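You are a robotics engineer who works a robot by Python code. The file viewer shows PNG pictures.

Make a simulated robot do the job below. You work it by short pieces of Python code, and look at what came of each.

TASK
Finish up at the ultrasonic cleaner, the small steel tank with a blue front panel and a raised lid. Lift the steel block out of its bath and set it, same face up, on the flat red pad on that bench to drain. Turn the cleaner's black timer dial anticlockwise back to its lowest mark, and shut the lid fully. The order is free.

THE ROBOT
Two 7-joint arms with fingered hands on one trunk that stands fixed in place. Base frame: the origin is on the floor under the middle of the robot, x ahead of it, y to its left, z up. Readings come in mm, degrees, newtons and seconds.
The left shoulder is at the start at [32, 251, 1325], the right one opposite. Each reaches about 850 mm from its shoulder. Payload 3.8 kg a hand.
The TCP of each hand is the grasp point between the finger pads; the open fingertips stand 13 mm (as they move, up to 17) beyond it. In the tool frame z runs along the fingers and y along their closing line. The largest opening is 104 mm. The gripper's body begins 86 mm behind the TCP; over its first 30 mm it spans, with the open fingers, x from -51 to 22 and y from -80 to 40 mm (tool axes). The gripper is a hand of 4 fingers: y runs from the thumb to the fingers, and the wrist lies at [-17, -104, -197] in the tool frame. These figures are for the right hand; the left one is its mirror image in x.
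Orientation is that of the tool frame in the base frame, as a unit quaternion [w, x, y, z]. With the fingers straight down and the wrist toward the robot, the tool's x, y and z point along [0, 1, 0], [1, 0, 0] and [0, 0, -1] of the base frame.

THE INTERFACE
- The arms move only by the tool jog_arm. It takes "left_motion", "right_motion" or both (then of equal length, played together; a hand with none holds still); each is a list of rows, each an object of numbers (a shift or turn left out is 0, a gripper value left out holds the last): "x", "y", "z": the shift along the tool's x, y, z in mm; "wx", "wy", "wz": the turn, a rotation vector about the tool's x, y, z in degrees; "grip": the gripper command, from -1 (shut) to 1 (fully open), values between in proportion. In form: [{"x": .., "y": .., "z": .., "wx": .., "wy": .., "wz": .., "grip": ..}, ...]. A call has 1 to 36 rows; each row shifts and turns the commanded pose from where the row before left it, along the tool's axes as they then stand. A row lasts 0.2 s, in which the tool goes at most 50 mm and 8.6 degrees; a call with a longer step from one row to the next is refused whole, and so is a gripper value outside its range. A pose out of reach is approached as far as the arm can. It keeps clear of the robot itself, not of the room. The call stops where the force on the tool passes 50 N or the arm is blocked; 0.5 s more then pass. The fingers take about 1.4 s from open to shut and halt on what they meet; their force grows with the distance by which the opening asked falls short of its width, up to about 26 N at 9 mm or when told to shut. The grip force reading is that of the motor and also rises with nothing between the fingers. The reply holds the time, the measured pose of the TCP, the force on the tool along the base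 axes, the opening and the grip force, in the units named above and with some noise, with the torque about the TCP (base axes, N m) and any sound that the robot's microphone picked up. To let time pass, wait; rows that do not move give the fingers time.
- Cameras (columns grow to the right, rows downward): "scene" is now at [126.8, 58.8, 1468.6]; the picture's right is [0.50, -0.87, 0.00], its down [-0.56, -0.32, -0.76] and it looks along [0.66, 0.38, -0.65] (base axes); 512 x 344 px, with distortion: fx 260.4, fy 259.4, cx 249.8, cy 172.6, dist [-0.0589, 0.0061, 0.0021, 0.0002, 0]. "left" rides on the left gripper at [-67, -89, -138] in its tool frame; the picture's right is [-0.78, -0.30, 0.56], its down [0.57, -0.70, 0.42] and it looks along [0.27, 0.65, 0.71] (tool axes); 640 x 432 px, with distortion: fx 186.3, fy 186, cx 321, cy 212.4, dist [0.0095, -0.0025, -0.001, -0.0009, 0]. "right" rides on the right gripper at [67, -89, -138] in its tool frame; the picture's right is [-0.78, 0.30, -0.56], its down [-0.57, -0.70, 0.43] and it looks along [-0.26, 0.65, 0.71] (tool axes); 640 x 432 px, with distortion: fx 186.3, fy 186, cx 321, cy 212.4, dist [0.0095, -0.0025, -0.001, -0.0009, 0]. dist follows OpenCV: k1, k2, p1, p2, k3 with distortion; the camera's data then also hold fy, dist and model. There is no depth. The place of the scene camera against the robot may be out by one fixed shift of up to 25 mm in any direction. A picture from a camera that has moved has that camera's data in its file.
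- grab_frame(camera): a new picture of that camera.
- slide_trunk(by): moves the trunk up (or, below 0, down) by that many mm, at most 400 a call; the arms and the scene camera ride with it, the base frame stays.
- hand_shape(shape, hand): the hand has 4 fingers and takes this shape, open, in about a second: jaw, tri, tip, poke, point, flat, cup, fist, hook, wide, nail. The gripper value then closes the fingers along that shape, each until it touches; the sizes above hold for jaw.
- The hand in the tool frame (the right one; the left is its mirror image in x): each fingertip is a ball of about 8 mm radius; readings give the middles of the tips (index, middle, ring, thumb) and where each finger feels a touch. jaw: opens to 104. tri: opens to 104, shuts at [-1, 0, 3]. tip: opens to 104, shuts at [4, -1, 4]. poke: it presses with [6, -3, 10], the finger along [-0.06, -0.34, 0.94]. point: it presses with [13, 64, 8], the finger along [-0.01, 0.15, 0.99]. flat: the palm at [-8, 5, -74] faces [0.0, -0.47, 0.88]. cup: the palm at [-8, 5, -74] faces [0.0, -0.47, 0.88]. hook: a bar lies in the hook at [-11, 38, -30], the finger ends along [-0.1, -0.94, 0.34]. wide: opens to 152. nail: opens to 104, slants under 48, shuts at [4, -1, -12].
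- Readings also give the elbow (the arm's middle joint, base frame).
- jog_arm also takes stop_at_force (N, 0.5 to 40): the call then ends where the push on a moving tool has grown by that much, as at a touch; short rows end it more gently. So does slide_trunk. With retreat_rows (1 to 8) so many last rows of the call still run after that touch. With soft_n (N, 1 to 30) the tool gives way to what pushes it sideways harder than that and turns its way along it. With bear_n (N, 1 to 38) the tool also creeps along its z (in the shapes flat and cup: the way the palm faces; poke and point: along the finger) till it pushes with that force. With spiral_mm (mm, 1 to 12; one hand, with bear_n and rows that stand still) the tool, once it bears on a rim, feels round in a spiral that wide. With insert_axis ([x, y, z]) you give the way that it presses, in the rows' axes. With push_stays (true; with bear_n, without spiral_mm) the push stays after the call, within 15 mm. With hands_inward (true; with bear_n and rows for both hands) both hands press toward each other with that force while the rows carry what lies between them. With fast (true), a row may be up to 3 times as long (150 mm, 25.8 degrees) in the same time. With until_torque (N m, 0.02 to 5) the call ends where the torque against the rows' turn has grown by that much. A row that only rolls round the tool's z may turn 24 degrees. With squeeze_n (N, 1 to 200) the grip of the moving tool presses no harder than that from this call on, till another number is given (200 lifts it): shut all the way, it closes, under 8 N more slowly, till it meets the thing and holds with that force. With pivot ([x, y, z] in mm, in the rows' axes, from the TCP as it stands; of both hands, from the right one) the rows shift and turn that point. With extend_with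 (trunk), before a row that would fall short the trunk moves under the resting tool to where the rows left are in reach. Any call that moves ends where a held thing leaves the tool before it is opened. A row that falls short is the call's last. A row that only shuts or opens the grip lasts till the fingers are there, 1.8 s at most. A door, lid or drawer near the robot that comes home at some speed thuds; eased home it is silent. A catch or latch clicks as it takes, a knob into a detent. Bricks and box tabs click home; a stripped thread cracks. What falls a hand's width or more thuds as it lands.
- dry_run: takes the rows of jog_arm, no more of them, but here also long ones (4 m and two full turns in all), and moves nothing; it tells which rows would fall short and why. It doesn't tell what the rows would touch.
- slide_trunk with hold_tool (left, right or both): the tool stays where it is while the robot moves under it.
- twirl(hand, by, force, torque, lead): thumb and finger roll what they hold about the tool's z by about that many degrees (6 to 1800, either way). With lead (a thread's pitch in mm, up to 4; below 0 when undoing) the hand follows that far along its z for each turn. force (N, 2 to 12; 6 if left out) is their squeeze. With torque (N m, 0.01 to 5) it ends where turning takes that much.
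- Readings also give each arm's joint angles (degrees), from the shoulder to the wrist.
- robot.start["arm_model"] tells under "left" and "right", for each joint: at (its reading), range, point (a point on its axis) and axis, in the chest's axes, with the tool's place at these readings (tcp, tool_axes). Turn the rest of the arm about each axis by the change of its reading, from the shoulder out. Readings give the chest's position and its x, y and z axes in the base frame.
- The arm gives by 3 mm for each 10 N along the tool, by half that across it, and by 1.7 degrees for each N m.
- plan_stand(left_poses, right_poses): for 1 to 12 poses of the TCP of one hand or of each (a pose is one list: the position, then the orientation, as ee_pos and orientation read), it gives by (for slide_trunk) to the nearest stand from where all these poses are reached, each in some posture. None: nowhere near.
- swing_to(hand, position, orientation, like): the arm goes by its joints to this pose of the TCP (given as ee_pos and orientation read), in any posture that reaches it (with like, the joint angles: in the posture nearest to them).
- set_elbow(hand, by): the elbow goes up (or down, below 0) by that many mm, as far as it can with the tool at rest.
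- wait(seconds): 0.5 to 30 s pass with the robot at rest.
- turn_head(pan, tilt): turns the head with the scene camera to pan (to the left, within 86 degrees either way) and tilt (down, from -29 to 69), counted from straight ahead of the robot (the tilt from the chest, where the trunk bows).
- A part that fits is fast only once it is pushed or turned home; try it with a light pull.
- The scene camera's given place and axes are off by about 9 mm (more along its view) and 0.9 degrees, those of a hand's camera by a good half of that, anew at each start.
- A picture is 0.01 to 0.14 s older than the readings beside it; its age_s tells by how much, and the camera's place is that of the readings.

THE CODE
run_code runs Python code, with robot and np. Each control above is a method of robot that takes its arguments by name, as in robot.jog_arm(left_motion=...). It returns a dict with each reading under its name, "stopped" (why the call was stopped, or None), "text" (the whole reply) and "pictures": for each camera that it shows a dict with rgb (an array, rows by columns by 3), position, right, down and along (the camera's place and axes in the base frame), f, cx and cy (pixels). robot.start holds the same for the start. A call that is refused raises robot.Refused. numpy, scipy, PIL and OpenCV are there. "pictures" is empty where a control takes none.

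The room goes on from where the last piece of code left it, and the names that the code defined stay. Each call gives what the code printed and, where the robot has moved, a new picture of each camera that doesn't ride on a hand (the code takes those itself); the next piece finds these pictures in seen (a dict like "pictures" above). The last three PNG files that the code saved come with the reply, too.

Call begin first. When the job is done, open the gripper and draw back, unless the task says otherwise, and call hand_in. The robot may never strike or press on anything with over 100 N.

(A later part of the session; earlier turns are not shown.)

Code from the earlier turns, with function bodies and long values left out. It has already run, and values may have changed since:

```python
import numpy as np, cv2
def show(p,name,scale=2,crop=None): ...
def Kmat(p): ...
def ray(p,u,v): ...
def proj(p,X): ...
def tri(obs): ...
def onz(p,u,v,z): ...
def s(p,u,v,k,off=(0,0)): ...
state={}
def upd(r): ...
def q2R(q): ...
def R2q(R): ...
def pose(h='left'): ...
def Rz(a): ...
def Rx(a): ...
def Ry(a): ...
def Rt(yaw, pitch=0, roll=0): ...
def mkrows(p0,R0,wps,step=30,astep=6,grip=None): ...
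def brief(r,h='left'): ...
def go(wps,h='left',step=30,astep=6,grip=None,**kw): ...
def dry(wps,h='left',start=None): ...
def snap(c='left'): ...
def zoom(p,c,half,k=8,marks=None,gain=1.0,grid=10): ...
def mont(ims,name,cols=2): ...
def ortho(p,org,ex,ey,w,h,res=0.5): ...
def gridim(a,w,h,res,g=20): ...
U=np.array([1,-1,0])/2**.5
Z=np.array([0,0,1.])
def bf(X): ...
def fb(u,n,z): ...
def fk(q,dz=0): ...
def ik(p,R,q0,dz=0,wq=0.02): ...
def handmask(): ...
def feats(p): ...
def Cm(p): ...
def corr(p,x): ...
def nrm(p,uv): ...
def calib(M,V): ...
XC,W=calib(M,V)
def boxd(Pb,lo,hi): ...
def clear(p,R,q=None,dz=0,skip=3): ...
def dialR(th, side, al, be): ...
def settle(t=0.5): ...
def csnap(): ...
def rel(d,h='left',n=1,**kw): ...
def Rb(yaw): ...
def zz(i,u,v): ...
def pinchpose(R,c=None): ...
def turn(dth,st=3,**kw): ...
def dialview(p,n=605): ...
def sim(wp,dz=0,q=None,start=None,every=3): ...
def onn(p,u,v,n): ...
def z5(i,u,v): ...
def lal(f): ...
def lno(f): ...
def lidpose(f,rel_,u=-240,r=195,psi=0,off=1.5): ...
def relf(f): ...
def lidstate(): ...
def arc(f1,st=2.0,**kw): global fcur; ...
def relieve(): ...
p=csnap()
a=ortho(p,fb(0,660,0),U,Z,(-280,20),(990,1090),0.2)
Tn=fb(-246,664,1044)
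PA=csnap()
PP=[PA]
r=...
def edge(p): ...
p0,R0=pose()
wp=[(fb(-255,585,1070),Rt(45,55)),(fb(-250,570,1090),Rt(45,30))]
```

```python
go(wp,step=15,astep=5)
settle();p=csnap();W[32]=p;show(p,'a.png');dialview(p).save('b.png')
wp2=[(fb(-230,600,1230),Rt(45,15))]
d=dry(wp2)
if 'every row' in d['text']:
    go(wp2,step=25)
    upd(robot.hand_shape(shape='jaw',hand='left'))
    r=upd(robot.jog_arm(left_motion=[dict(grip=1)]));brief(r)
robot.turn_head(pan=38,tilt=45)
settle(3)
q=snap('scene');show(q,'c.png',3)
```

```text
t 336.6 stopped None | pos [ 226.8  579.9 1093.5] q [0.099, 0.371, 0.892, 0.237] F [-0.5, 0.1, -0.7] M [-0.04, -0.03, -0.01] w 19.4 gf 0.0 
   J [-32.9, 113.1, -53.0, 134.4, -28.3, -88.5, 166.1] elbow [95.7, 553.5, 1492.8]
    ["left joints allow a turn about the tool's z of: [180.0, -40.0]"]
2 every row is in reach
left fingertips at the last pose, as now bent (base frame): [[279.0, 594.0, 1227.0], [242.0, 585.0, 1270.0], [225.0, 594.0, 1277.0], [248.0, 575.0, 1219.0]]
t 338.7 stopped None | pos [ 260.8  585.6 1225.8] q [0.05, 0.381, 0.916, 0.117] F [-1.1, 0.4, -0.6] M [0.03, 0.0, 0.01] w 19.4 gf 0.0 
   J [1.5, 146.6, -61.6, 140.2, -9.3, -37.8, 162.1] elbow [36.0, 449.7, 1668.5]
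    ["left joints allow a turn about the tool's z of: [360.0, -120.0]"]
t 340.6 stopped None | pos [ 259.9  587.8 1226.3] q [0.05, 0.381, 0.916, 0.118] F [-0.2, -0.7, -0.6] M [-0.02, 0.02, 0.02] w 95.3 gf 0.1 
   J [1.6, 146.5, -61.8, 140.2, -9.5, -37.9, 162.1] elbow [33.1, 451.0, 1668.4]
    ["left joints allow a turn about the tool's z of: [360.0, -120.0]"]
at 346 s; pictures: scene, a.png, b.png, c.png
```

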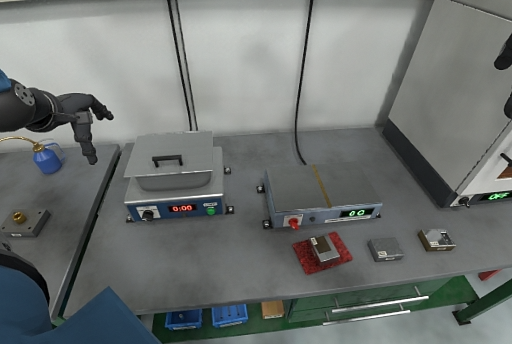

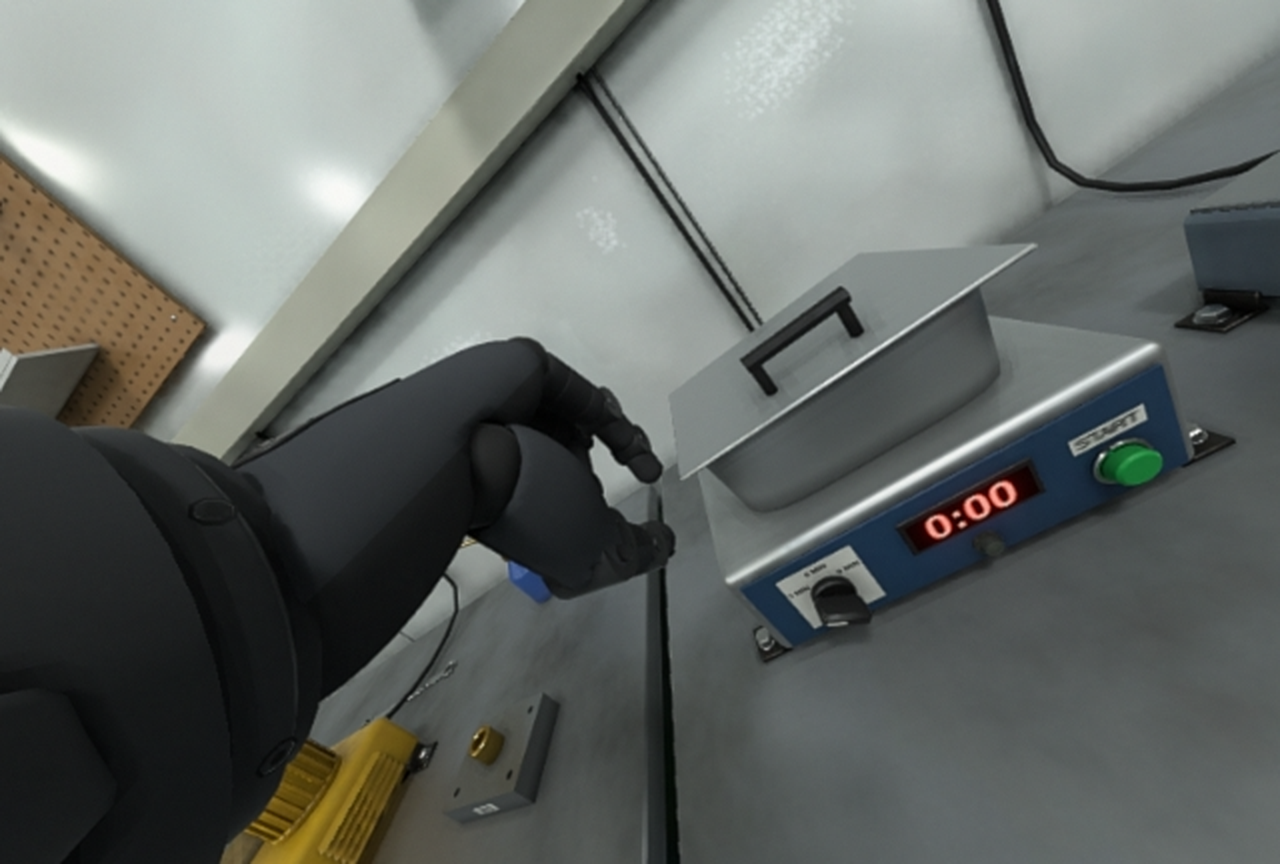

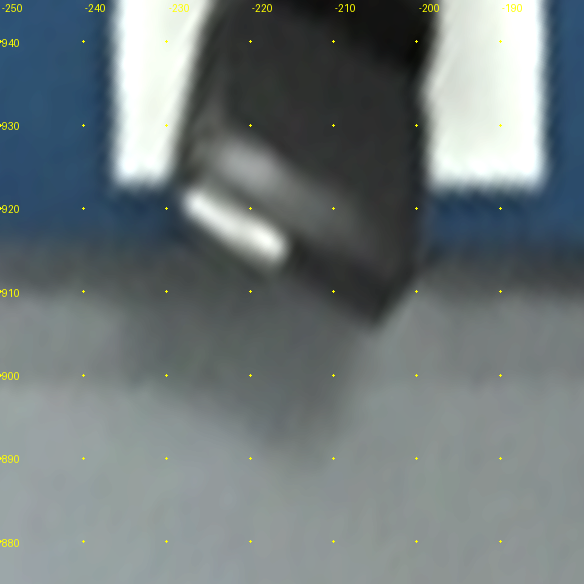

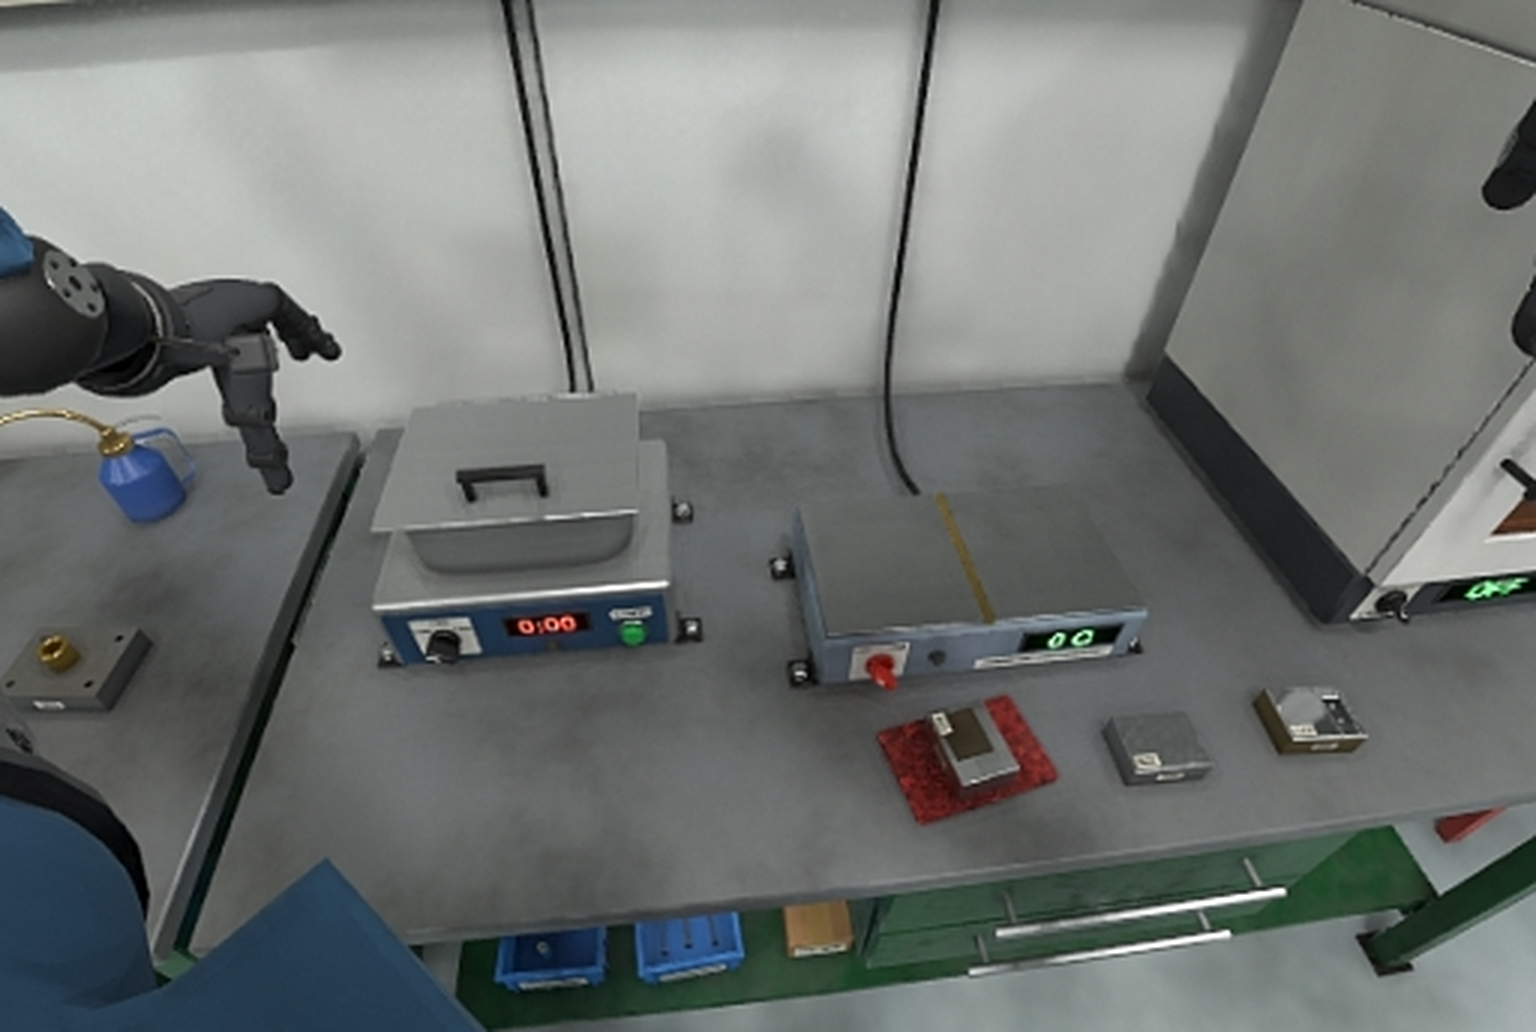

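Request:
hand_in()

```text
Handed in.
```

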